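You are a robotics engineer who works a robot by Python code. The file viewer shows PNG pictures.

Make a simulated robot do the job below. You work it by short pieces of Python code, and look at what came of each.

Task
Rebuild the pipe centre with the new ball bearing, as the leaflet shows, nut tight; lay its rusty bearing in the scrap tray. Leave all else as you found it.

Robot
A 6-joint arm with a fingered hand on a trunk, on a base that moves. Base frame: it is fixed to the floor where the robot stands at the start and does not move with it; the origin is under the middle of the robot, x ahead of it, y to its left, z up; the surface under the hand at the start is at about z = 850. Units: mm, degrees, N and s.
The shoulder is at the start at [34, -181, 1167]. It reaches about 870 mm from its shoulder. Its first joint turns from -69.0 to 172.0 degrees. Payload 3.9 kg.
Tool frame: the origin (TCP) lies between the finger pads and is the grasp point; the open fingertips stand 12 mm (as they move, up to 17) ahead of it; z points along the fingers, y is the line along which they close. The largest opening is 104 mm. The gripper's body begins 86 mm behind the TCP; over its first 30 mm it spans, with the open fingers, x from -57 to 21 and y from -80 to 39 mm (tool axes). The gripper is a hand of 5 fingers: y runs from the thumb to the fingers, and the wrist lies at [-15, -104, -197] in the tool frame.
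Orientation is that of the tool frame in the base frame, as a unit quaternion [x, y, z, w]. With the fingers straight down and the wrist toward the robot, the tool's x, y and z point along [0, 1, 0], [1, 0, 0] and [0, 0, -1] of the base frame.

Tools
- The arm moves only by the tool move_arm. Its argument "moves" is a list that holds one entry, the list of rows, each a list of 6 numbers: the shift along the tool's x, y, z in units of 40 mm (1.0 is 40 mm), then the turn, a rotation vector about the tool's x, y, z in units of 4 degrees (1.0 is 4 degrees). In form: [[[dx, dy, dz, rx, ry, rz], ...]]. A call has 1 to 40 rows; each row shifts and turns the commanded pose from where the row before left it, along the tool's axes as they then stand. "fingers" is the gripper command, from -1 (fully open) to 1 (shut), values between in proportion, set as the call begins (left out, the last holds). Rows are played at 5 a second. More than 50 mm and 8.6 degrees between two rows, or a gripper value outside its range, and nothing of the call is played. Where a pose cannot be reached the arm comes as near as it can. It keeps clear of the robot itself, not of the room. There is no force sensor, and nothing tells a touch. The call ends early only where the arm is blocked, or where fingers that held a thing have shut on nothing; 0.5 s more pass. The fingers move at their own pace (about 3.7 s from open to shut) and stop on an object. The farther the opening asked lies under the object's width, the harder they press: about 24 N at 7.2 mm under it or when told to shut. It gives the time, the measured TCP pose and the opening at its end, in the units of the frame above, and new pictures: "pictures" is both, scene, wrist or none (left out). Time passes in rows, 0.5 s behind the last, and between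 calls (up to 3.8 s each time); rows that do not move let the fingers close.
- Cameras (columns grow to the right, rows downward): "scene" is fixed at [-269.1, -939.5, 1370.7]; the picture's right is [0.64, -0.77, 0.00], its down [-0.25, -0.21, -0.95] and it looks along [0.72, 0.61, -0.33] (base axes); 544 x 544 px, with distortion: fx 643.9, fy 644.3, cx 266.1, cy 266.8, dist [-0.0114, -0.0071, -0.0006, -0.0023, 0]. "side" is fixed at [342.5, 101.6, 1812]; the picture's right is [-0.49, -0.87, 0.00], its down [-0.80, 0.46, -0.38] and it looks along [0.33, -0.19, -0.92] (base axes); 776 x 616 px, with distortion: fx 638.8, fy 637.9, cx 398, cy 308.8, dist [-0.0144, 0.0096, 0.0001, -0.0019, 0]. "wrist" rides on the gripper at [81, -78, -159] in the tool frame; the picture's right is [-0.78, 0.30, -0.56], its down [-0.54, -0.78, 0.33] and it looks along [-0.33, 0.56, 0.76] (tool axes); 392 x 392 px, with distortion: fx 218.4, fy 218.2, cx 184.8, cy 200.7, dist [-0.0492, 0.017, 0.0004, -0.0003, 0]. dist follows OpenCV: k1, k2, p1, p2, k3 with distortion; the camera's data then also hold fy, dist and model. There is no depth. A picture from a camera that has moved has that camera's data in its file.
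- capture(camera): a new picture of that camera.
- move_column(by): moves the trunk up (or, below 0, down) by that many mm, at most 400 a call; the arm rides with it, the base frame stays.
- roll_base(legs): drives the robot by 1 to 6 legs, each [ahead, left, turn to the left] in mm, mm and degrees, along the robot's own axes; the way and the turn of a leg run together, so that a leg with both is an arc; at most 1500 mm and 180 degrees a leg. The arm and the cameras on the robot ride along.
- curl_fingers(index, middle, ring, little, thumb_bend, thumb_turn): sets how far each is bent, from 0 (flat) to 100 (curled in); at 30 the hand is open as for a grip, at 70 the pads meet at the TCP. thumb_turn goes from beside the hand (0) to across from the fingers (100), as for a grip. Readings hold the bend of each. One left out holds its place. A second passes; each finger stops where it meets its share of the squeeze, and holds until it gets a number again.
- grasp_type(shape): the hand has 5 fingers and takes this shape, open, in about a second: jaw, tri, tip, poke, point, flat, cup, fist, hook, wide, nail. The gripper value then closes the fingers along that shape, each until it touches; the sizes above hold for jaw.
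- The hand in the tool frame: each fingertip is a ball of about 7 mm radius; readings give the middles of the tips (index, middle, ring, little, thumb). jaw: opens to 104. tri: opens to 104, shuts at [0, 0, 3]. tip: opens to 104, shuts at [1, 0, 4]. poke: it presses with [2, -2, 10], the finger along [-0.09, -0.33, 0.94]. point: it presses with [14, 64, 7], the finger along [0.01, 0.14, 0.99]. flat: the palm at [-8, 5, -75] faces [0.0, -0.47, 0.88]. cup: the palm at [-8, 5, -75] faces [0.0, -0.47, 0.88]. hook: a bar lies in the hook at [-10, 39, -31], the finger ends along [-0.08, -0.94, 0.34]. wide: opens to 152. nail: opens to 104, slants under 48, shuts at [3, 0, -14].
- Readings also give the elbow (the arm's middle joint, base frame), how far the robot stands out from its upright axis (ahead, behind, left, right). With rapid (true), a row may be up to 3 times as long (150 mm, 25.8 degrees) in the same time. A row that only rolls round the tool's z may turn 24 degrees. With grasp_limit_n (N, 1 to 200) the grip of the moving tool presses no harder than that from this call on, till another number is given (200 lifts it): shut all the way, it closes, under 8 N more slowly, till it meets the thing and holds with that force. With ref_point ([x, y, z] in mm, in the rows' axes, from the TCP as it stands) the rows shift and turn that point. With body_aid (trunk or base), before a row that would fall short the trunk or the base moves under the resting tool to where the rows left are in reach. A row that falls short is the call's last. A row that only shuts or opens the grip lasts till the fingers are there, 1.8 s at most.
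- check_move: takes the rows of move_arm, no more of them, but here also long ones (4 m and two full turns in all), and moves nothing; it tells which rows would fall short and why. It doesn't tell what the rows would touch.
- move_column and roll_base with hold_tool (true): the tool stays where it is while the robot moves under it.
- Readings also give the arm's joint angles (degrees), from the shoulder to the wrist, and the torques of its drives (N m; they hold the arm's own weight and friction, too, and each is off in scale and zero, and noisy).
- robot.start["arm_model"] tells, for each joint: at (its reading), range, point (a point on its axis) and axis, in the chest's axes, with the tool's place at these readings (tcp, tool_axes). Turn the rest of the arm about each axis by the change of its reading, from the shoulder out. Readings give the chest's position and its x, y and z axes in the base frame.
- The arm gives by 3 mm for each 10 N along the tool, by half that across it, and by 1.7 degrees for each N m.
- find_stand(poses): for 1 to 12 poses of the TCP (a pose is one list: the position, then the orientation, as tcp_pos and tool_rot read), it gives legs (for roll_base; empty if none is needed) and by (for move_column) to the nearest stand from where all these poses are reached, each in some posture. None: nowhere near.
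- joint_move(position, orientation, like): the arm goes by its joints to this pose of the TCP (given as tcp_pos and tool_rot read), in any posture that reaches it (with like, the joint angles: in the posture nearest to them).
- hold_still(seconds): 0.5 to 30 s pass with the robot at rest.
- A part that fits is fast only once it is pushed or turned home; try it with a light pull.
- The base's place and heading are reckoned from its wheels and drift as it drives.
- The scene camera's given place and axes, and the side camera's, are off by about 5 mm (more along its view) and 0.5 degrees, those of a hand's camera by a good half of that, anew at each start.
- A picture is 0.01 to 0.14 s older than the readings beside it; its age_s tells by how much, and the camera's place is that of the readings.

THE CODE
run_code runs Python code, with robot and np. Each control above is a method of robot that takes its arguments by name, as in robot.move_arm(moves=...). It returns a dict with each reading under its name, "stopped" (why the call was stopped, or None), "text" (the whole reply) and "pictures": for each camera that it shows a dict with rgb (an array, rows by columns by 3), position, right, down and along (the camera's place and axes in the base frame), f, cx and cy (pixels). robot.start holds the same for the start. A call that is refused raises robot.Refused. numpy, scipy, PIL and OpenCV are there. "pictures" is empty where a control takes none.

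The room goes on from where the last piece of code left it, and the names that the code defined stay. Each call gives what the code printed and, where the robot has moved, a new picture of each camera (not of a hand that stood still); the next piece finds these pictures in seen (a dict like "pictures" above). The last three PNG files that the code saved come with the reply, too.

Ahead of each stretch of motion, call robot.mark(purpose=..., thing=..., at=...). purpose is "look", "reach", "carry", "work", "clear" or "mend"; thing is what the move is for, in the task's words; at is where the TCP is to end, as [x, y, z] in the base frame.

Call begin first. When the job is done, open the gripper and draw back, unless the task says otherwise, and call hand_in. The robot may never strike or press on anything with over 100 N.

Request:
begin()

```text
The code runs in /workdir/runs/start0.
clock: 0.0
tcp_pos: [382.3, -248.3, 1064.5]
tool_rot: [0.707, 0.707, 0.001, -0.001]
grip_width: 103.7
shape: jaw
bend: [30.0, 30.0, 30.0, 30.0, 30.0, 97.0]
fingertips: [[5.4, 58.2, 2.9], [-10.7, 59.1, 4.0], [-28.5, 59.2, 0.2], [-42.8, 57.5, -19.2], [0.1, -59.6, 2.0]]
joint angles: [47.1, 54.1, 0.0, 129.9, -116.0, 116.2, -144.7]
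joint torques: [10.42, 6.27, -0.12, -0.76, 0.15, -0.58, 0.08]
elbow: [184.0, -447.3, 1044.1]
trunk travel left (down, up): [-274.0, 183.0]
robot x, y, heading: [-0.5, -1.9, 0.2]
stands out: [459.0, 284.0, 284.0, 533.0]
chest position: [-6.1, -3.4, 1169.8]
chest axes: [[0.9959, 0.0003, -0.0901], [0.0, 1.0, 0.0033], [0.0901, -0.0033, 0.9959]]
at 0 s; pictures: scene, wrist, side
```

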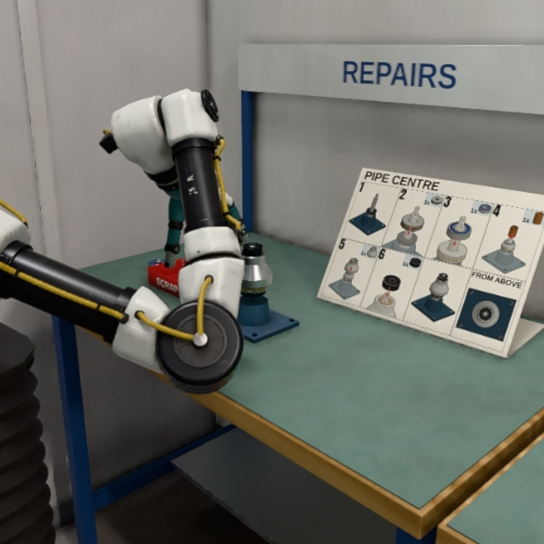

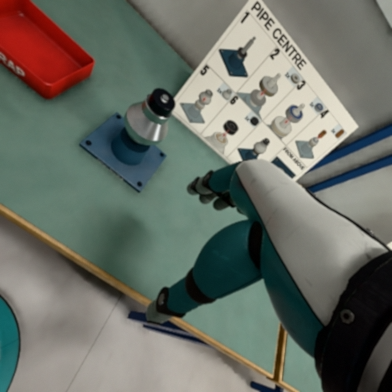

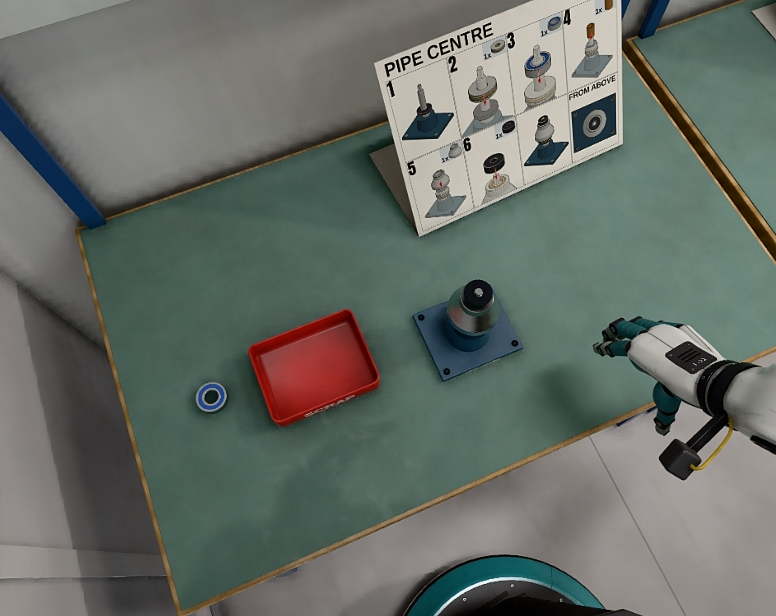

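```python
from PIL import Image
import cv2, json
S=robot.start
print({k:v for k,v in S.items() if k not in('pictures','text')})
for k,p in S['pictures'].items():
    print(k,{a:b for a,b in p.items() if a!='rgb'})
    Image.fromarray(p['rgb']).save(f'start_{k}.png')
def crop(p,box,s,name):
    im=Image.fromarray(p['rgb'] if isinstance(p,dict) else p).crop(box)
    im=im.resize((int(im.width*s),int(im.height*s)),Image.BICUBIC); im.save(name)
crop(S['pictures']['side'],(360,0,640,245),4.5,'a.png')
crop(S['pictures']['scene'],(305,155,544,365),5,'b.png')
crop(S['pictures']['side'],(400,265,540,390),8,'c.png')
```

```text
{'stopped': None, 'clock': 0.0, 'tcp_pos': [382.3, -248.3, 1064.5], 'tool_rot': [0.707, 0.707, 0.001, -0.001], 'grip_width': 103.7, 'shape': 'jaw', 'bend': [30.0, 30.0, 30.0, 30.0, 30.0, 97.0], 'fingertips': [[5.4, 58.2, 2.9], [-10.7, 59.1, 4.0], [-28.5, 59.2, 0.2], [-42.8, 57.5, -19.2], [0.1, -59.6, 2.0]], 'joint angles': [47.1, 54.1, 0.0, 129.9, -116.0, 116.2, -144.7], 'joint torques': [10.42, 6.27, -0.12, -0.76, 0.15, -0.58, 0.08], 'elbow': [184.0, -447.3, 1044.1], 'trunk travel left (down, up)': [-274.0, 183.0], 'robot x, y, heading': [-0.5, -1.9, 0.2], 'stands out': [459.0, 284.0, 284.0, 533.0], 'chest position': [-6.1, -3.4, 1169.8], 'chest axes': [[0.9959, 0.0003, -0.0901], [0.0, 1.0, 0.0033], [0.0901, -0.0033, 0.9959]], 'arm_model': {'at': [47.12, 54.08, 0.0, 129.95, -115.98, 116.17, -144.66], 'range': [[-66.0, 170.0], [-23.0, 147.0], [0.0, 0.0], [2.0, 144.0], [-164.0, 164.0], [-115.0, 115.0], [-172.0, 172.0]], 'point': [[38.6, -107.8, 1.3], [38.6, -177.5, 1.6], [81.3, -258.0, -37.8], [201.2, -445.9, -107.6], [247.9, -413.7, -23.4], [271.9, -255.8, 120.6], [308.9, -256.0, 79.9]], 'axis': [[-0.0003, -1.0, 0.0033], [-0.6797, -0.0022, -0.7335], [0.0,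 0.0, 0.0], [-0.5941, -0.5847, 0.5523], [0.245, 0.5225, 0.8167], [-0.4285, 0.814, -0.3923], [0.6725, -0.0026, -0.7401]], 'slides': [False, False, False, False, False, False, False], 'tcp': [394.0, -241.5, -66.3], 'tool_axes': [[-0.0005, 1.0, -0.004], [0.9958, 0.0009, 0.0917], [0.0917, -0.004, -0.9958]]}}
scene {'position': array([-269.1, -939.5, 1370.7]), 'right': array([ 0.6418, -0.7669,  0.    ]), 'down': array([-0.2501, -0.2093, -0.9453]), 'along': array([ 0.7249,  0.6067, -0.3262]), 'f': 643.9, 'cx': 266.1, 'cy': 266.8, 'fy': 644.3, 'dist': array([-0.0114, -0.0071, -0.0006, -0.0023,  0.    ]), 'model': 'radial', 'age_s': 0.123}
wrist {'position': array([ 303.3, -168.4, 1222.6]), 'right': array([ 0.2963, -0.7777,  0.5545]), 'down': array([-0.776 , -0.5344, -0.3348]), 'along': array([ 0.5568, -0.3311, -0.7618]), 'f': 218.4, 'cx': 184.8, 'cy': 200.7, 'fy': 218.2, 'dist': array([-0.0492,  0.017 ,  0.0004, -0.0003,  0.    ]), 'model': 'radial', 'age_s': 0.14}
side {'position': array([ 342.5,  101.6, 1812. ]), 'right': array([-0.4927, -0.8702,  0.    ]), 'down': array([-0.8049,  0.4557, -0.3801]), 'along': array([ 0.3308, -0.1873, -0.9249]), 'f': 638.8, 'cx': 398.0, 'cy': 308.8, 'fy': 637.9, 'dist': array([-0.0144,  0.0096,  0.0001, -0.0019,  0.    ]), 'model': 'radial', 'age_s': 0.123}
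at 0 s; pictures: a.png, b.png, c.png
```

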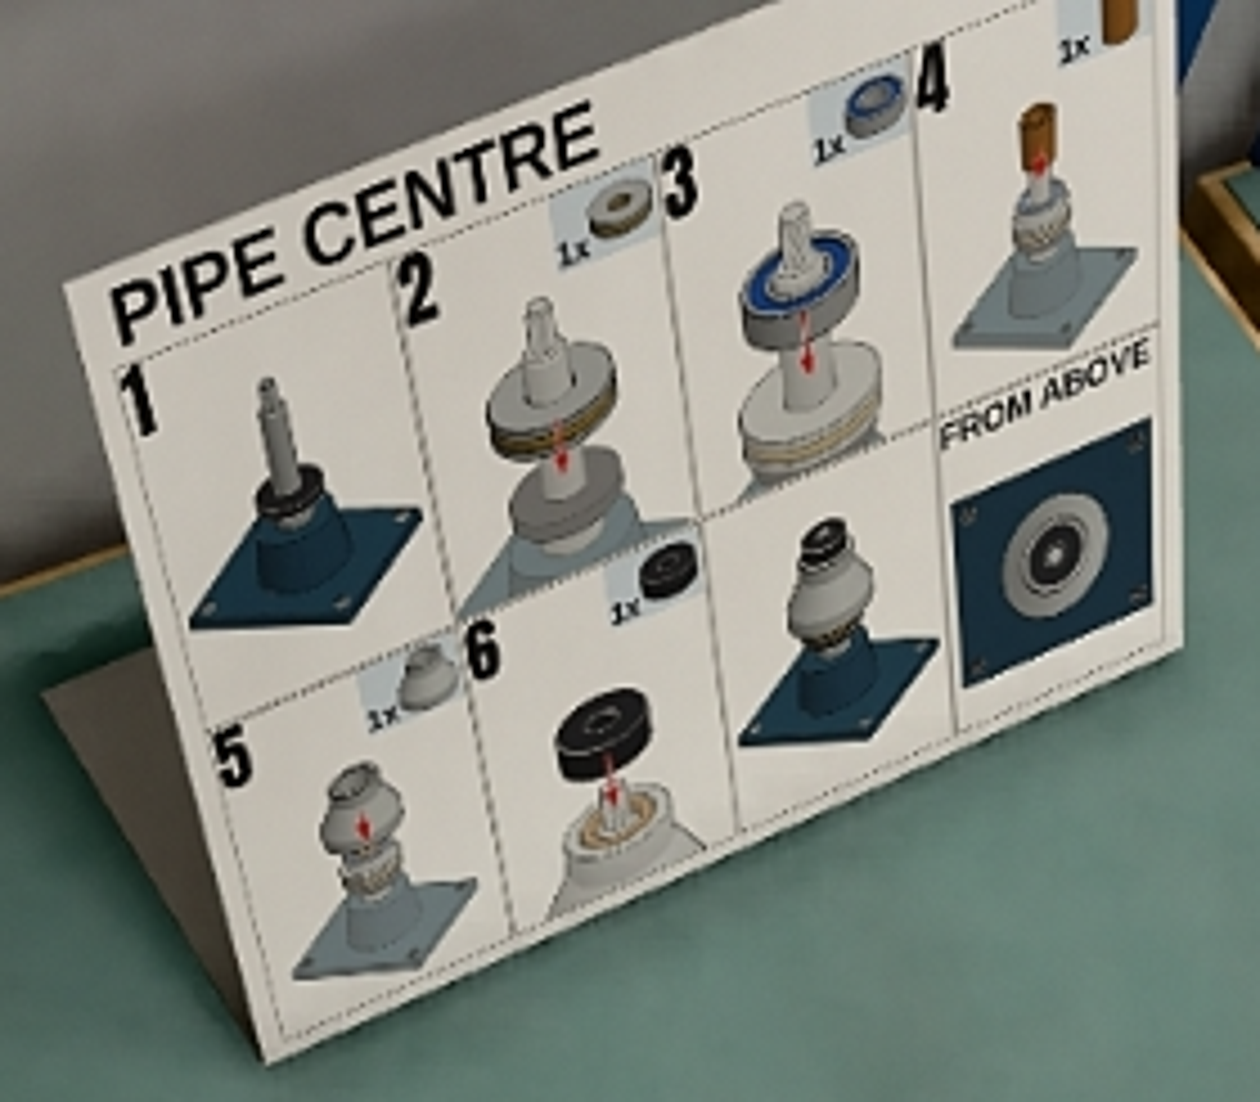

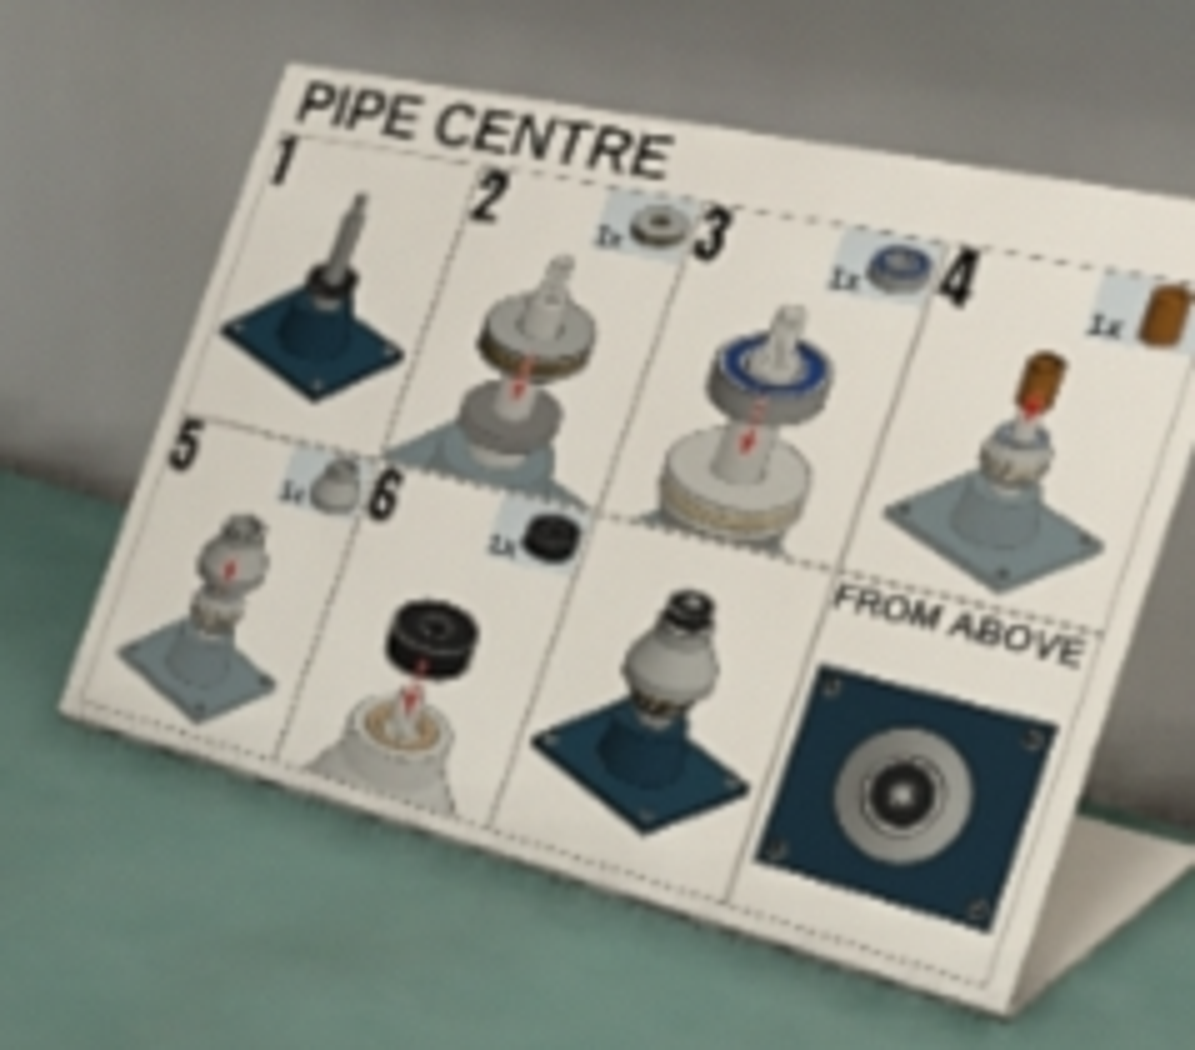

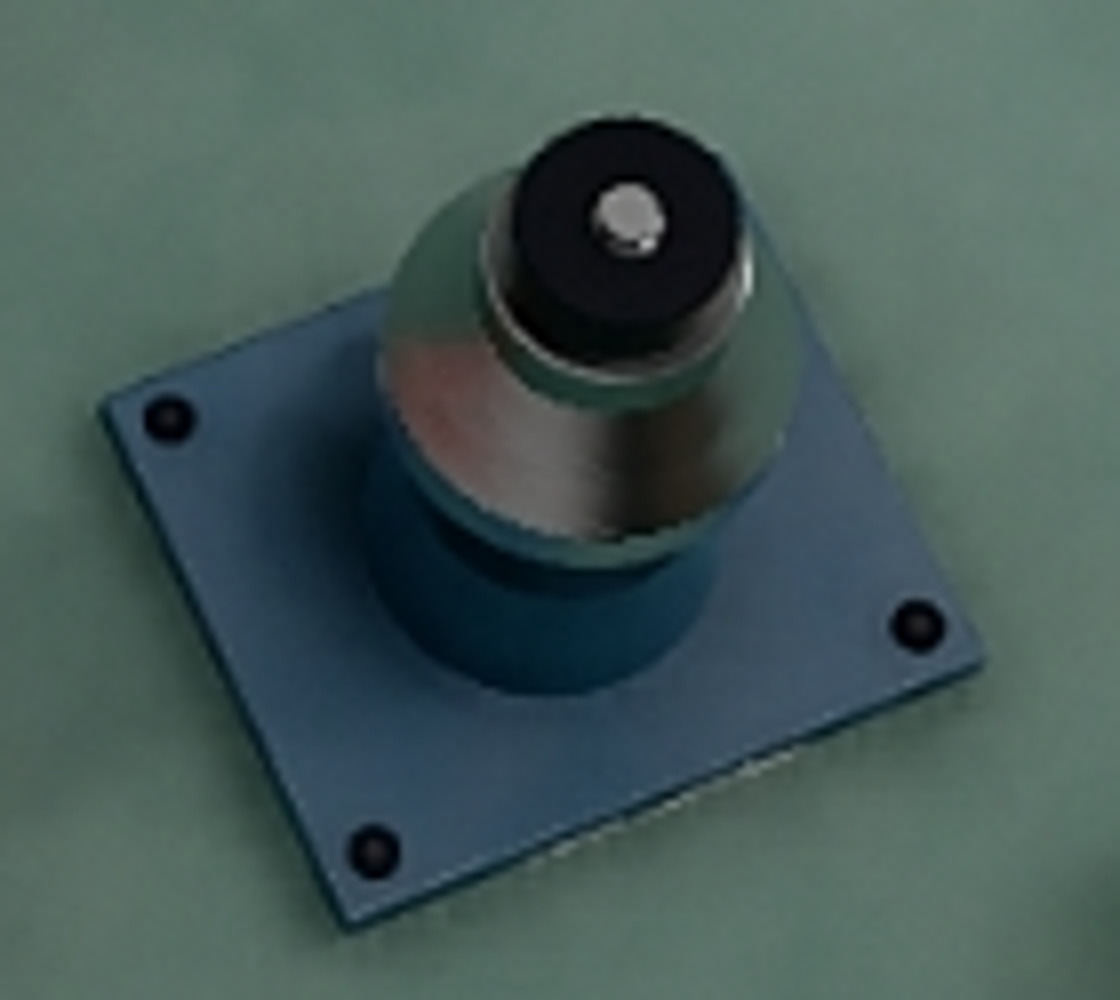

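```python
crop(S['pictures']['scene'],(215,225,315,355),9,'a.png')
crop(S['pictures']['wrist'],(70,75,190,200),9,'b.png')
crop(S['pictures']['side'],(180,295,400,440),5.5,'c.png')
```

```text
at 0 s; pictures: a.png, b.png, c.png
```

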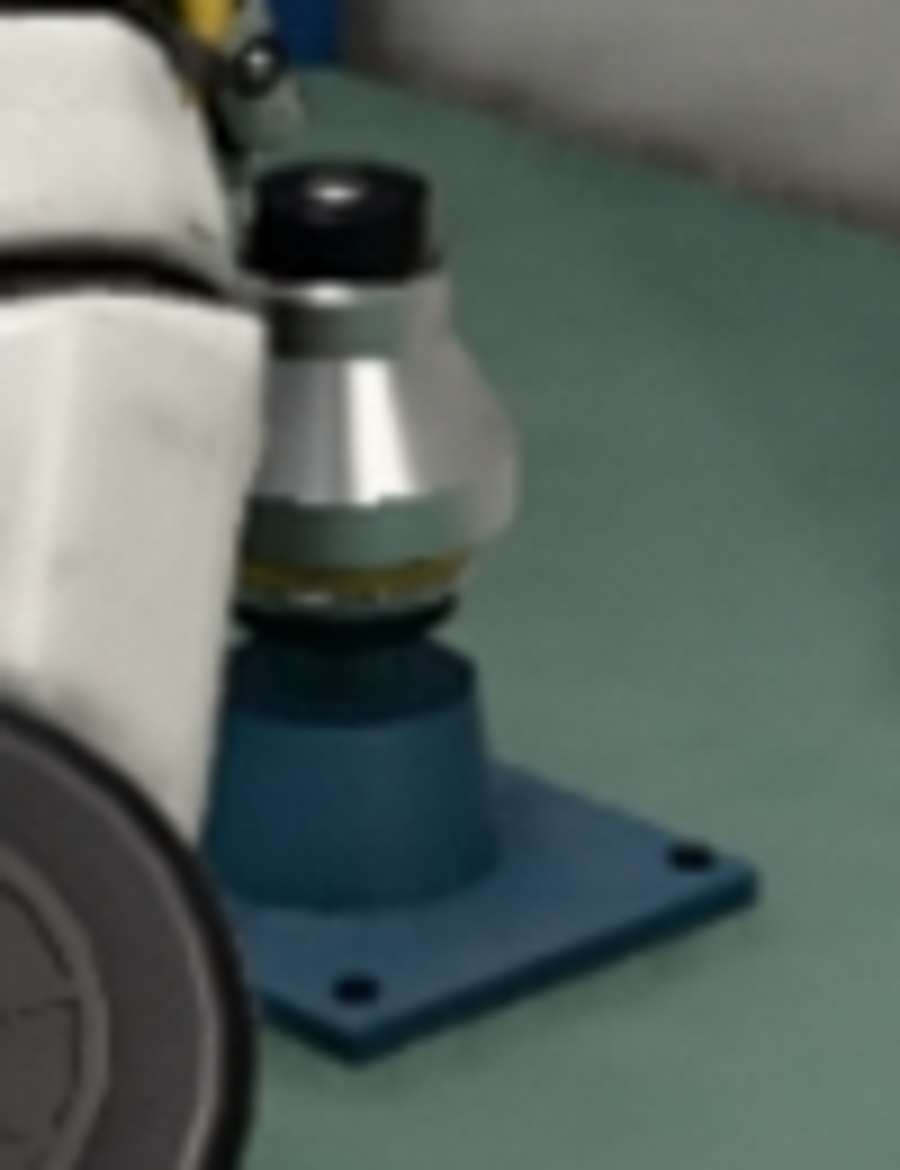

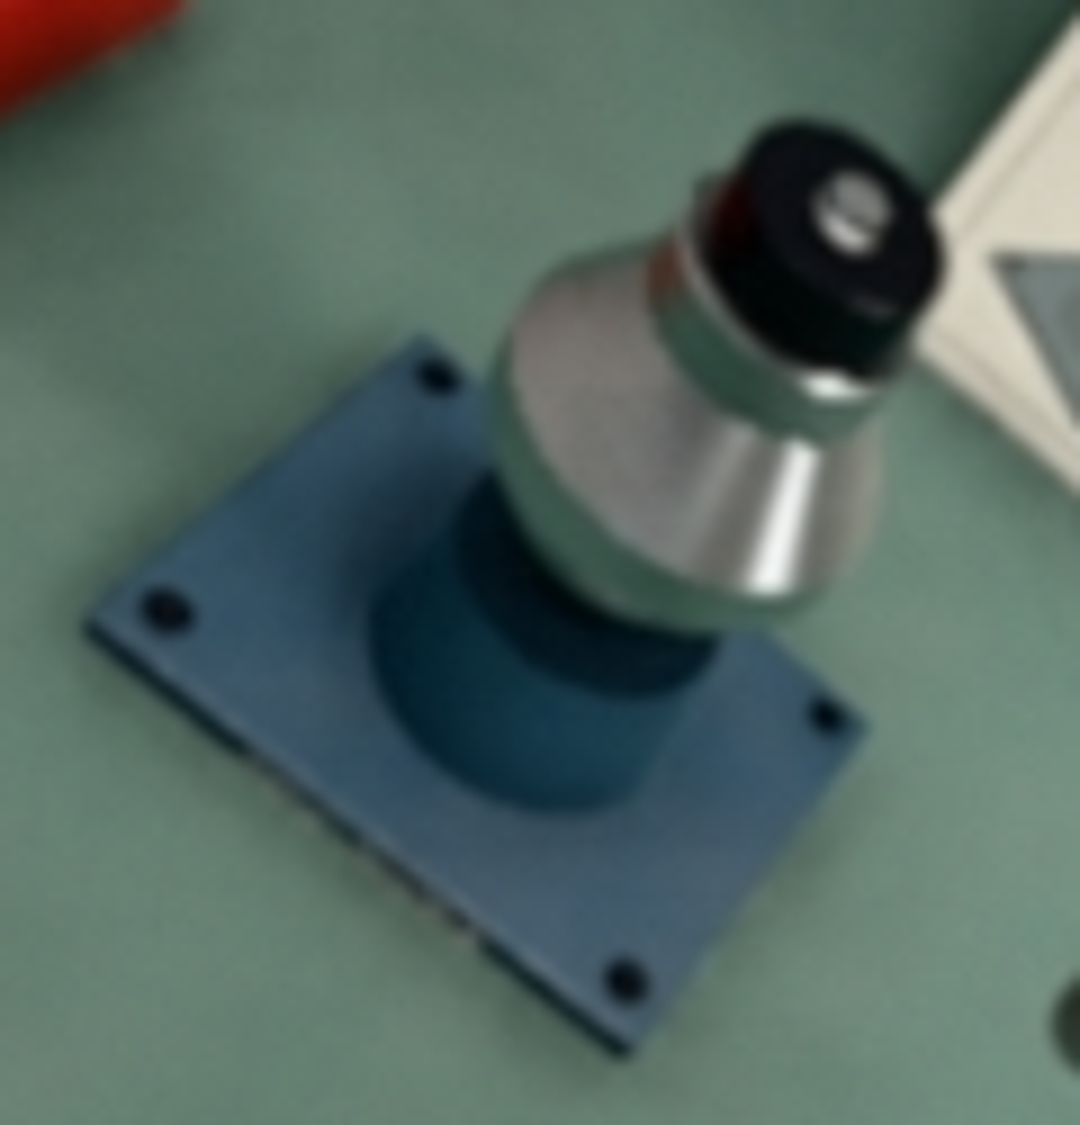

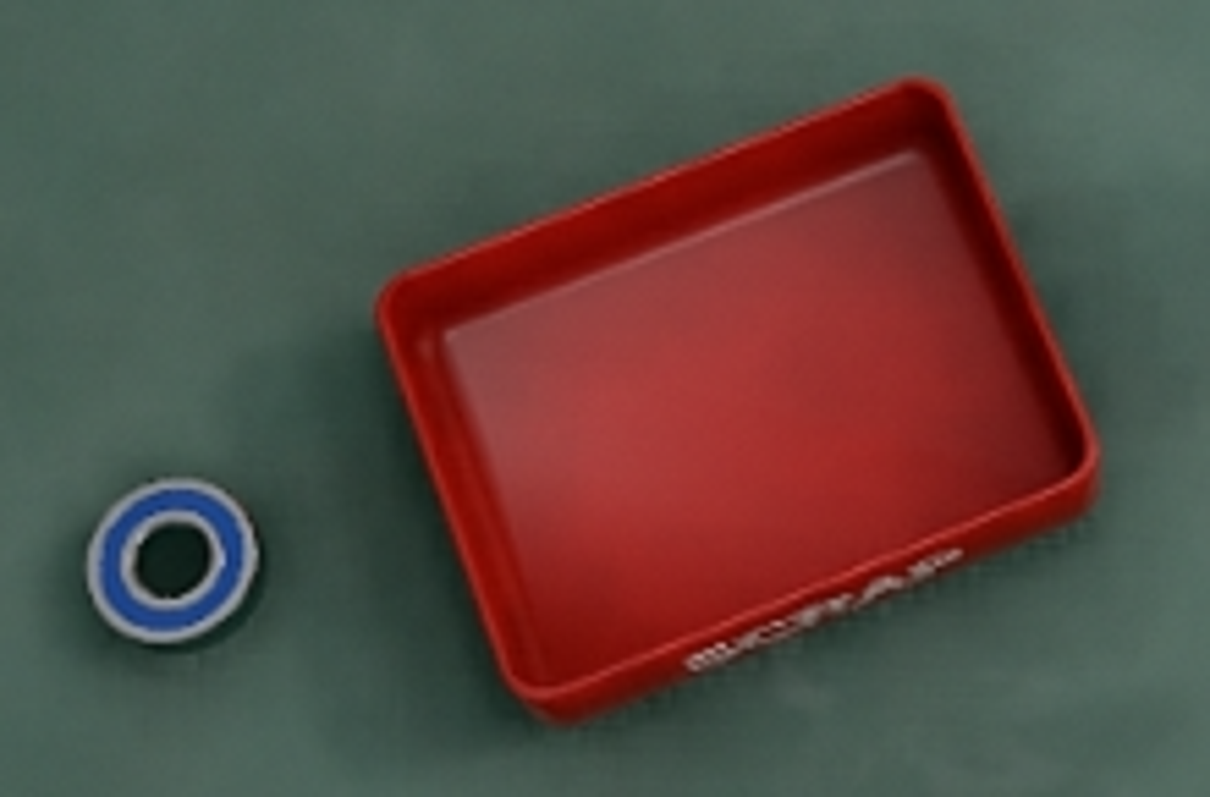

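```python
from scipy.spatial.transform import Rotation as Rot, Slerp
from scipy.optimize import least_squares
np.set_printoptions(precision=2,suppress=True,linewidth=150)
def KD(c): return np.array([[c['f'],0,c['cx']],[0,c['fy'],c['cy']],[0,0,1.]]),np.array(c['dist'],float)
def RC(c): 
    M=np.array([c['right'],c['down'],c['along']],float)
    u,_,v=np.linalg.svd(M); return u@v
def ray(c,uv):
    K,D=KD(c); n=cv2.undistortPoints(np.array([[uv]],float),K,D)[0,0]
    d=RC(c).T@np.array([n[0],n[1],1]); return np.array(c['position'],float),d/np.linalg.norm(d)
def proj(c,P):
    P=np.atleast_2d(np.array(P,float)); K,D=KD(c)
    Q=(P-np.array(c['position']))@RC(c).T
    return cv2.projectPoints(Q,np.zeros(3),np.zeros(3),K,D)[0][:,0]
def onz(c,uv,z):
    o,d=ray(c,uv); return o+d*(z-o[2])/d[2]
def tri(obs):
    A=np.zeros((3,3));b=np.zeros(3)
    for c,uv in obs:
        o,d=ray(c,uv);M=np.eye(3)-np.outer(d,d);A+=M;b+=M@o
    P=np.linalg.solve(A,b)
    return P,[np.round(proj(c,P)[0]-uv,1) for c,uv in obs]
def cp(box,s,x,y): return np.array([box[0]+(x+.5)/s-.5,box[1]+(y+.5)/s-.5])
sc,wr,sd=[S['pictures'][k] for k in('scene','wrist','side')]
fs=lambda x,y:cp((215,225),9,x,y); fw=lambda x,y:cp((70,75),9,x,y); fd=lambda x,y:cp((400,265),8,x,y)
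pts={'top':[(sc,fs(337,188)),(wr,fw(856,203)),(sd,fd(630,214))],
'sNR':[(sc,fs(354,988)),(wr,fw(626,981)),(sd,fd(918,625))],
'sFR':[(sc,fs(690,856)),(wr,fw(827,716))],
'sNL':[(wr,fw(167,610)),(sd,fd(374,851))],
'sFL':[(wr,fw(436,377)),(sd,fd(168,418))],
'cNR':[(sc,fs(355,1038)),(wr,fw(628,1043)),(sd,fd(986,655))],
}
for k,o in pts.items():
    print(k,*tri(o))
    if len(o)==3: print('   ',tri(o[:2])[0],tri(o[1:])[0],tri(o[::2])[0])
print('bearing',onz(sd,cp((180,295),5.5,172,560),864))
for q in[(378,295),(935,68),(1105,465),(525,710)]: print(onz(sd,cp((180,295),5.5,*q),885))
for q in[(78,230),(180,612),(600,428),(420,236),(622,146),(370,153),(625,42),(776,262)]: print(q,onz(sd,q,850))
```

```text
top [ 600.5  -171.03 1009.93] [array([-2.5,  1.5]), array([ 1.8, -0.2]), array([-0.3, -2.1])]
    [ 605.3  -170.11 1008.45] [ 597.49 -169.36 1009.87] [ 600.56 -172.23 1011.28]
sNR [ 543.25 -223.59  861.76] [array([-2.8,  1.8]), array([ 1.7, -1.2]), array([ 0.4, -1.3])]
    [ 543.96 -224.36  862.09] [ 542.52 -223.07  856.55] [ 544.64 -224.21  863.36]
sFR [ 643.45 -235.18  860.51] [array([-1.8,  1.8]), array([ 1.9, -1.2])]
sNL [ 555.15 -104.72  858.37] [array([ 0.5, -0. ]), array([-0.2,  0.5])]
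sFL [ 653.14 -115.42  857.98] [array([0.5, 0. ]), array([-0.3,  0.5])]
cNR [ 532.72 -232.42  857.31] [array([-3. ,  1.7]), array([ 2.2, -0.7]), array([-0.3, -1.3])]
    [ 534.67 -232.31  856.52] [ 530.46 -230.85  855.67] [ 533.68 -233.93  859.05]
bearing [696.12 227.85 864.  ]
[729.97 145.25 885.  ]
[714.21 -21.51 885.  ]
[587.49  -6.95 885.  ]
[604.34 159.65 885.  ]
(78, 230) [1084.6   312.39  850.  ]
(180, 612) [442.99 385.96 850.  ]
(600, 428) [ 365.25 -263.53  850.  ]
(420, 236) [ 785.22 -192.3   850.  ]
(622, 146) [ 764.94 -608.27  850.  ]
(370, 153) [ 977.35 -199.72  850.  ]
(625, 42) [ 962.2  -766.07  850.  ]
(776, 262) [ 446.04 -691.84  850.  ]
at 0 s; pictures: none, as the robot has not moved
```

```python
AM=S['arm_model']
q0=np.array(AM['at']);PT=np.array(AM['point']);AX=np.array(AM['axis']);RG=np.array(AM['range'])
J=[0,1,3,4,5,6]
def fk_chest(q,full=False):
    R=np.eye(3);t=np.zeros(3);ps=[]
    for i in range(7):
        ps.append(R@PT[i]+t)
        if i==2: continue
        Ri=Rot.from_rotvec(AX[i]/np.linalg.norm(AX[i])*np.radians(q[i]-q0[i])).as_matrix()
        t=t+R@(PT[i]-Ri@PT[i]);R=R@Ri
    u,_,v=np.linalg.svd(np.array(AM['tool_axes']).T)
    o=(R@np.array(AM['tcp'])+t,R@u@v)
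    return o+(np.array(ps),) if full else o
def chest(r): return np.array(r['chest position']),np.array(r['chest axes']).T
R0=np.array([[0,1,0],[1,0,0],[0,0,-1.]]).T
def Rz(a): return Rot.from_euler('z',a,degrees=True).as_matrix()
def Ryaw(a): return Rz(a)@R0
def ik(P,R,ch,qi):
    cp_,cR=ch
    Pc=cR.T@(np.array(P)-cp_);Rc=cR.T@R
    def f(x):
        q=np.zeros(7);q[J]=x;p,r=fk_chest(q)
        return np.r_[p-Pc,300*Rot.from_matrix(r@Rc.T).as_rotvec()]
    s=least_squares(f,np.array(qi)[J],method='lm',max_nfev=300)
    q=np.zeros(7);q[J]=s.x
    return q,np.linalg.norm(s.fun)
def okq(q): return all(RG[i,0]<=q[i]<=RG[i,1] for i in J)
ch=chest(S)
for dz in(0,150):
  c=(ch[0]+[0,0,dz],ch[1])
  print('dz',dz)
  for sg in(1,-1):
    q=q0.copy()
    for a in range(0,181,20):
        q,e=ik([600,-170,1000],Ryaw(a*sg),c,q);print(a*sg,q.round(0),round(e,1),okq(q), (c[0]+c[1]@fk_chest(q,1)[2][3]).round(0))
        if e>5:break
def pose(P,R): return list(map(float,P))+list(map(float,Rot.from_matrix(R).as_quat()))
r=robot.find_stand(poses=[pose([600,-170,1000],Ryaw(0)),pose([696,228,862],Ryaw(30))]);print(r['text'])
```

```text
dz 0
0 [  53.   12.    0.   96. -168.  107. -179.] 0.0 False [ 293. -247.  972.]
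20 [  54.   16.    0.   89. -152.  103. -194.] 0.0 False [ 293. -271.  982.]
40 [  57.   17.    0.   80. -140.  102. -212.] 0.0 False [ 300. -280.  997.]
60 [  62.   17.    0.   68. -133.  106. -232.] 0.0 False [ 313. -279. 1018.]
80 [  68.   16.    0.   54. -132.  112. -253.] 0.0 False [ 329. -270. 1048.]
100 [  76.   14.    0.   38. -136.  118. -275.] 0.0 False [ 346. -259. 1090.]
120 [  93.   11.    0.    5. -149.  115. -304.] 0.1 False [ 358. -246. 1184.]
140 [  93.    9.    0.    6. -158.  123. -322.] 17.9 False [ 360. -233. 1185.]
0 [  53.   12.    0.   96. -168.  107. -179.] 0.0 False [ 293. -247.  972.]
-20 [  53.    5.    0.   99. -187.  111. -168.] 0.0 False [ 296. -211.  967.]
-40 [  54.   -2.    0.   99. -207.  115. -158.] 0.0 False [ 300. -170.  971.]
-60 [  56.   -8.    0.   94. -224.  119. -146.] 0.0 False [ 307. -138.  986.]
-80 [  61.  -10.    0.   85. -235.  124. -131.] 0.0 False [ 319. -124. 1010.]
-100 [  67.  -10.    0.   72. -237.  131. -112.] 0.0 False [ 335. -126. 1042.]
-120 [  76.   -7.    0.   54. -230.  138.  -87.] 0.0 False [ 352. -141. 1087.]
-140 [  92.   -3.    0.   17. -209.  131.  -51.] 1.2 False [ 364. -163. 1181.]
-160 [  93.   -0.    0.   15. -197.  134.  -29.] 18.6 False [ 364. -181. 1183.]
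dz 150
0 [  36.   11.    0.   92. -169.   86. -180.] 0.0 False [ 227. -243. 1055.]
20 [  38.   15.    0.   85. -153.   84. -199.] 0.0 False [ 232. -266. 1066.]
40 [  42.   17.    0.   76. -141.   85. -220.] 0.0 False [ 247. -275. 1082.]
60 [  48.   16.    0.   64. -134.   91. -242.] 0.0 False [ 269. -275. 1104.]
80 [  55.   15.    0.   49. -133.   98. -264.] 0.0 False [ 297. -267. 1136.]
100 [  65.   13.    0.   31. -138.  104. -286.] 0.0 False [ 327. -257. 1183.]
120 [  79.   11.    0.    5. -149.  103. -311.] 8.6 False [ 353. -245. 1258.]
0 [  36.   11.    0.   92. -169.   86. -180.] 0.0 False [ 227. -243. 1055.]
-20 [  36.    5.    0.   96. -187.   91. -164.] 0.0 False [ 229. -209. 1051.]
-40 [  38.   -2.    0.   95. -205.   97. -149.] 0.0 False [ 237. -171. 1056.]
-60 [  42.   -7.    0.   89. -219.  103. -134.] 0.0 False [ 252. -143. 1071.]
-80 [  48.   -9.    0.   79. -227.  110. -116.] 0.0 False [ 275. -131. 1096.]
-100 [  55.   -8.    0.   65. -227.  118.  -96.] 0.0 False [ 303. -134. 1131.]
-120 [  66.   -6.    0.   44. -219.  122.  -71.] 0.0 False [ 334. -147. 1182.]
-140 [  79.   -3.    0.   16. -205.  118.  -43.] 10.0 False [ 358. -164. 1255.]
legs: [[0.0, 0.0, 30.0]]
by: -200.0
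at 0 s; pictures: scene, wrist, side
```

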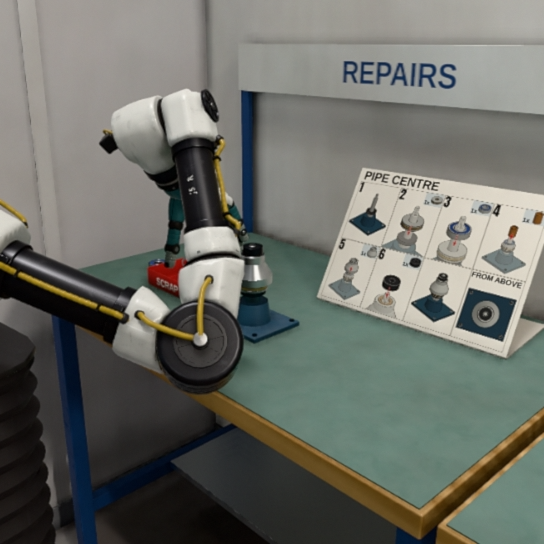

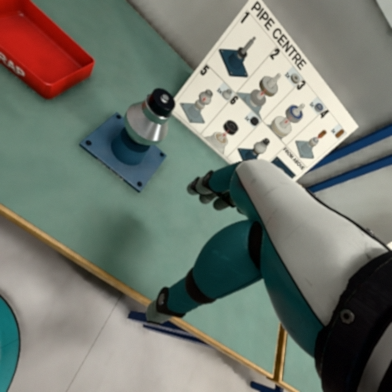

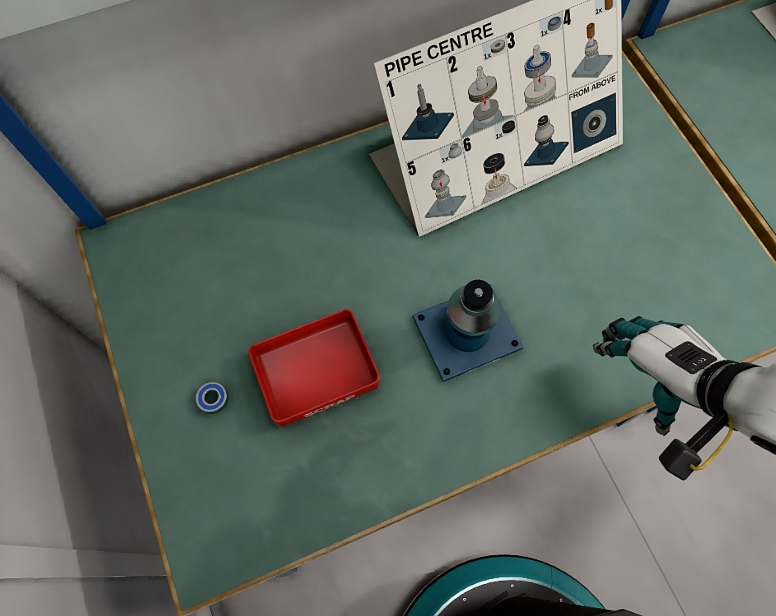

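```python
import time
def chest_at(x,y,h,dz): return (np.array([x,y,0])+Rz(h)@(ch[0]+[0,0,dz]),Rz(h)@ch[1])
qf=np.array([36,11,0,92,11,-86,0.])
def yawrange(P,c,a0,mar=4,step=10):
    out=[]
    qs,e=ik(P,Ryaw(a0),c,qf)
    good=lambda q,e: e<.5 and all(RG[i,0]+mar<=q[i]<=RG[i,1]-mar for i in J) and q[3]>20
    if not good(qs,e): return None,qs.round(0),round(e)
    mn=99
    for sg in(-1,1):
        q=qs;a=a0
        while abs(a-a0)<200:
            q2,e=ik(P,Ryaw(a+sg*step),c,q)
            if not good(q2,e):break
            q=q2;a+=sg*step;mn=min(mn,q[1])
        out.append(a)
    return out,round(mn),qs.round(0)
t=time.time()
for (x,y,h) in[(0,0,30),(20,100,20),(40,150,10),(50,200,0),(50,150,0),(50,200,-7)]:
    for dz in(120,180):
        c=chest_at(x,y,h,dz)
        print((x,y,h,dz),'nut',yawrange([600,-170,1010],c,0),'brg',yawrange([696,228,865],c,20))
print(time.time()-t)
```

```text
(0, 0, 30, 120) nut (None, array([ -9.,  77.,   0., 124.,  37., -71.,  70.]), 5) brg ([10, 50], -10, array([ 56.,  -9.,   0.,  33., -19., -50.,  23.]))
(0, 0, 30, 180) nut ([-50, 10], 24, array([ -5.,  56.,   0., 118.,  25., -75.,  56.])) brg (None, array([ 63.,  -8.,   0.,   6., -27., -30.,  35.]), 8)
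(20, 100, 20, 120) nut (None, array([ -9.,  79.,   0., 119.,  42., -61.,  59.]), 2) brg ([-30, 70], -17, array([ 46., -12.,   0.,  53., -15., -58.,   9.]))
(20, 100, 20, 180) nut ([-60, 100], 23, array([ -2.,  57.,   0., 114.,  32., -68.,  44.])) brg ([-10, 50], -15, array([ 47., -11.,   0.,  39., -16., -45.,  12.]))
(40, 150, 10, 120) nut ([-60, 80], 17, array([ 17.,  46.,   0., 114.,  35., -84.,  25.])) brg (None, array([ 44., -19.,   0.,  56., -15., -59.,   1.]), 0)
(40, 150, 10, 180) nut ([-80, 90], 12, array([ 13.,  40.,   0., 109.,  30., -77.,  22.])) brg ([10, 60], -19, array([ 45., -17.,   0.,  43., -16., -47.,   4.]))
(50, 200, 0, 120) nut ([-90, 70], 5, array([ 31.,  30.,   0., 104.,  29., -90.,   7.])) brg (None, array([ 44., -24.,   0.,  54., -14., -58.,  -7.]), 0)
(50, 200, 0, 180) nut ([-100, 80], 4, array([ 26.,  27.,   0.,  99.,  26., -82.,   4.])) brg (None, array([ 45., -22.,   0.,  40., -14., -46.,  -4.]), 0)
(50, 150, 0, 120) nut ([-80, 70], -1, array([ 31.,  20.,   0., 107.,  20., -95.,   6.])) brg (None, array([ 47., -28.,   0.,  44., -20., -53.,  -0.]), 0)
(50, 150, 0, 180) nut ([-100, 80], -2, array([ 26.,  18.,   0., 103.,  18., -86.,   4.])) brg (None, array([ 51., -25.,   0.,  26., -21., -39.,   6.]), 0)
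(50, 200, -7, 120) nut ([-100, 70], -4, array([ 39.,  15.,   0.,  97.,  19., -93.,  -4.])) brg (None, array([ 48., -30.,   0.,  42., -17., -53.,  -7.]), 0)
(50, 200, -7, 180) nut ([-130, 90], -4, array([ 34.,  14.,   0.,  93.,  18., -84.,  -5.])) brg (None, array([ 54., -27.,   0.,  21., -17., -37.,  -1.]), 0)
1.6145026683807373
at 0 s; pictures: none, as the robot has not moved
```

```python
print(onz(sc,(62,527),0),onz(sc,(100,505),0),onz(sc,(62,527),80))
for (x,y,h) in[(20,140,20),(30,150,18),(20,170,18),(10,150,22),(30,180,15)]:
    for dz in(120,150,175):
        c=chest_at(x,y,h,dz)
        print((x,y,h,dz),'nut',yawrange([600,-170,1010],c,0),'hi',yawrange([600,-170,1090],c,20)[0],'brg',yawrange([696,228,865],c,30))
crop(sc,(0,300,272,544),4,'a.png')
```

```text
[542.93 539.64   0.  ] [676.58 533.64   0.  ] [495.54 453.31  80.  ]
(20, 140, 20, 120) nut (None, array([ -9.,  81.,   0., 114.,  47., -58.,  55.]), 21) hi None brg ([-40, 80], -15, array([ 43.,  -7.,   0.,  62.,  -1., -63.,  -7.]))
(20, 140, 20, 150) nut (None, array([-14.,  81.,   0., 113.,  42., -53.,  58.]), 13) hi None brg ([-30, 70], -14, array([ 43.,  -7.,   0.,  56.,  -1., -57.,  -7.]))
(20, 140, 20, 175) nut (None, array([-19.,  81.,   0., 112.,  39., -48.,  61.]), 4) hi None brg ([-20, 60], -13, array([ 43.,  -6.,   0.,  51.,  -0., -52.,  -8.]))
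(30, 150, 18, 120) nut (None, array([ -9.,  81.,   0., 115.,  47., -58.,  53.]), 18) hi None brg ([-40, 80], -17, array([ 42.,  -9.,   0.,  64.,  -2., -64.,  -9.]))
(30, 150, 18, 150) nut (None, array([-14.,  81.,   0., 114.,  43., -52.,  56.]), 9) hi None brg ([-40, 80], -16, array([ 41.,  -8.,   0.,  59.,  -1., -58.,  -9.]))
(30, 150, 18, 175) nut (None, array([-19.,  81.,   0., 113.,  39., -47.,  59.]), 1) hi None brg ([-30, 70], -15, array([ 42.,  -8.,   0.,  53.,  -1., -54.,  -9.]))
(20, 170, 18, 120) nut (None, array([ -8.,  82.,   0., 111.,  50., -55.,  50.]), 18) hi None brg ([-50, 80], -15, array([ 42.,  -6.,   0.,  63.,   1., -64., -10.]))
(20, 170, 18, 150) nut (None, array([-14.,  82.,   0., 110.,  46., -49.,  53.]), 10) hi None brg ([-40, 70], -14, array([ 42.,  -6.,   0.,  58.,   2., -59., -10.]))
(20, 170, 18, 175) nut (None, array([-19.,  82.,   0., 109.,  42., -44.,  56.]), 1) hi None brg ([-30, 70], -13, array([ 42.,  -6.,   0.,  53.,   2., -54., -11.]))
(10, 150, 22, 120) nut (None, array([ -9.,  82.,   0., 110.,  49., -57.,  53.]), 34) hi None brg ([-40, 80], -12, array([ 43.,  -3.,   0.,  62.,   2., -63.,  -7.]))
(10, 150, 22, 150) nut (None, array([-14.,  82.,   0., 109.,  45., -51.,  56.]), 25) hi None brg ([-30, 70], -11, array([ 43.,  -3.,   0.,  57.,   2., -58.,  -7.]))
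(10, 150, 22, 175) nut (None, array([-19.,  81.,   0., 108.,  41., -46.,  60.]), 16) hi None brg ([-30, 60], -11, array([ 43.,  -3.,   0.,  51.,   2., -53.,  -8.]))
(30, 180, 15, 120) nut (None, array([ -8.,  82.,   0., 112.,  50., -53.,  48.]), 6) hi None brg ([-50, 80], -18, array([ 42.,  -9.,   0.,  64.,   0., -65., -12.]))
(30, 180, 15, 150) nut ([-70, 0], 28, array([ -8.,  75.,   0., 111.,  46., -54.,  45.])) hi None brg ([-40, 70], -17, array([ 41.,  -8.,   0.,  59.,   1., -59., -12.]))
(30, 180, 15, 175) nut ([-80, 90], 25, array([ -4.,  65.,   0., 109.,  42., -59.,  38.])) hi None brg ([-30, 70], -16, array([ 42.,  -8.,   0.,  54.,   1., -54., -13.]))
at 0 s; pictures: a.png
```

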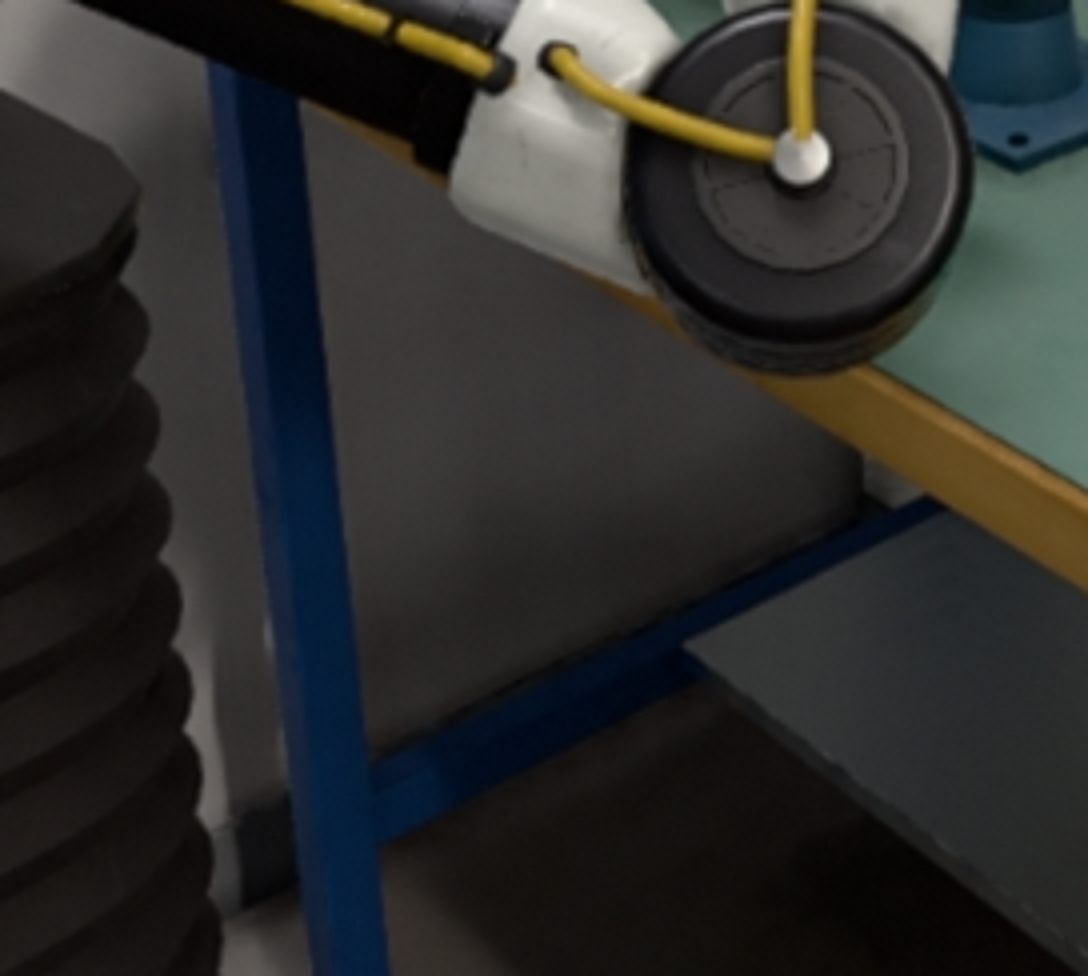

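```python
def show(r):
    print({k:r[k] for k in('stopped','clock','tcp_pos','tool_rot','grip_width','shape','bend','fingertips','joint angles','joint torques','trunk travel left (down, up)') if k in r})
robot.mark(purpose='reach',thing='nut',at=[600,-170,1060])
r=robot.move_column(by=165);print(r['text']);last=r
```

```text
clock: 2.5
tcp_pos: [381.3, -250.4, 1227.6]
tool_rot: [0.706, 0.708, 0.006, 0.001]
grip_width: 103.7
shape: jaw
bend: [30.0, 30.0, 30.0, 30.0, 30.0, 97.0]
fingertips: [[5.4, 58.2, 2.9], [-10.7, 59.1, 4.0], [-28.5, 59.2, 0.2], [-42.8, 57.5, -19.2], [0.1, -59.6, 2.0]]
joint angles: [41.4, 50.6, 0.0, 127.1, -121.0, 115.7, -148.9]
joint torques: [11.25, 5.84, -0.13, -0.43, 0.2, -0.58, 0.06]
elbow: [170.2, -436.2, 1197.7]
trunk travel left (down, up): [-439.0, 18.0]
robot x, y, heading: [-0.5, -1.9, 0.2]
stands out: [457.0, 284.0, 284.0, 521.0]
chest position: [-29.3, -3.7, 1335.5]
chest axes: [[1.0, 0.0, -0.0018], [0.0, 1.0, 0.0034], [0.0018, -0.0034, 1.0]]
at 3 s; pictures: scene, wrist, side
```

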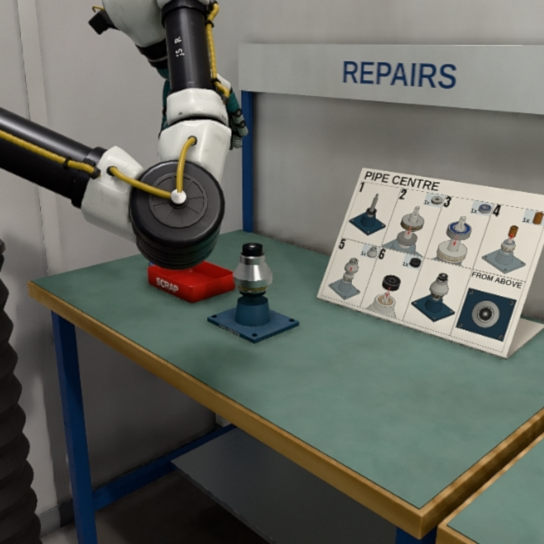

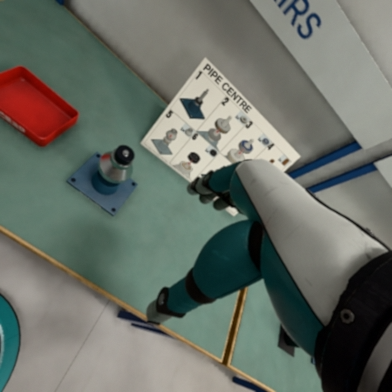

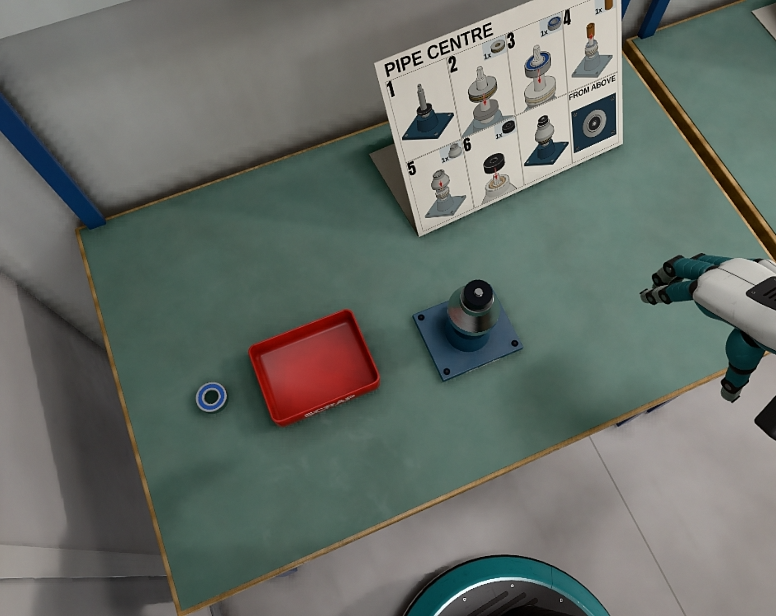

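```python
LOG=[('start',S,S['pictures'])]
def avgcap(cam,n=4):
    ps=[robot.capture(camera=cam) for _ in range(n)]
    p=dict(ps[-1]['pictures'][cam]);p['rgb']=np.mean([q['pictures'][cam]['rgb'].astype(float) for q in ps],0).round().astype(np.uint8)
    return p
LOG.append(('up',last,dict(seen)))
sc1=seen['scene']
crop(sc1,(200,232,310,350),10,'a.png')
ch1=chest(last)
def chest_at(x,y,h): return (np.array([x,y,0])+Rz(h)@ch1[0],Rz(h)@ch1[1])
for (x,y,h) in[(70,150,10),(80,130,12),(70,100,15),(80,170,8),(70,60,20),(80,200,5),(80,150,12),(60,0,27)]:
    c=chest_at(x,y,h)
    print((x,y,h),'nut',yawrange([600,-170,1010],c,0),'hi',yawrange([600,-170,1090],c,30),'brg',yawrange([696,228,868],c,30))
```

```text
(70, 150, 10) nut ([-80, 90], 12, array([  7.,  42.,   0., 112.,  30., -79.,  24.])) hi ([-40, 80], 23, array([ 13.,  60.,   0., 111.,  67., -75.,  -0.])) brg ([20, 60], -19, array([ 39., -17.,   0.,  49.,  -6., -53., -12.]))
(80, 130, 12) nut ([-70, 90], 13, array([  2.,  45.,   0., 117.,  30., -78.,  30.])) hi ([-30, 90], 30, array([  2.,  72.,   0., 117.,  70., -63.,   9.])) brg ([30, 70], -16, array([ 36., -18.,   0.,  52.,  -9., -53.,  -9.]))
(70, 100, 15) nut ([-60, 100], 14, array([  2.,  43.,   0., 118.,  27., -80.,  33.])) hi ([-50, 50], 92, array([-14.,  94.,   0., 119.,  72., -41.,  23.])) brg ([20, 60], -18, array([ 40., -17.,   0.,  46., -10., -50.,  -5.]))
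(80, 170, 8) nut ([-80, 90], 12, array([  7.,  43.,   0., 111.,  33., -78.,  22.])) hi ([-40, 80], 25, array([ 14.,  60.,   0., 110.,  68., -76.,  -3.])) brg ([30, 70], -15, array([ 36., -17.,   0.,  54.,  -5., -55., -15.]))
(70, 60, 20) nut ([-50, 110], 16, array([ -4.,  47.,   0., 123.,  24., -81.,  42.])) hi (None, array([ -8.,  83.,   0., 122.,  64., -54.,  28.]), 16) brg ([10, 70], -18, array([ 41., -16.,   0.,  44., -13., -49.,   1.]))
(80, 200, 5) nut ([-90, 80], 11, array([ 11.,  41.,   0., 107.,  34., -78.,  16.])) hi ([-60, 70], 18, array([ 21.,  53.,   0., 104.,  66., -82., -11.])) brg ([30, 70], -15, array([ 36., -17.,   0.,  54.,  -3., -56., -18.]))
(80, 150, 12) nut ([-70, 90], 17, array([ -1.,  51.,   0., 116.,  34., -73.,  33.])) hi (None, array([ -8.,  87.,   0., 115.,  79., -47.,   9.]), 1) brg ([20, 70], -18, array([ 35., -16.,   0.,  56.,  -6., -55., -11.]))
(60, 0, 27) nut ([-40, 20], 18, array([ -6.,  45.,   0., 125.,  20., -85.,  49.])) hi (None, array([ -8.,  81.,   0., 126.,  56., -61.,  38.]), 26) brg ([10, 50], -15, array([ 47., -13.,   0.,  32., -16., -43.,  12.]))
at 3 s; pictures: a.png
```

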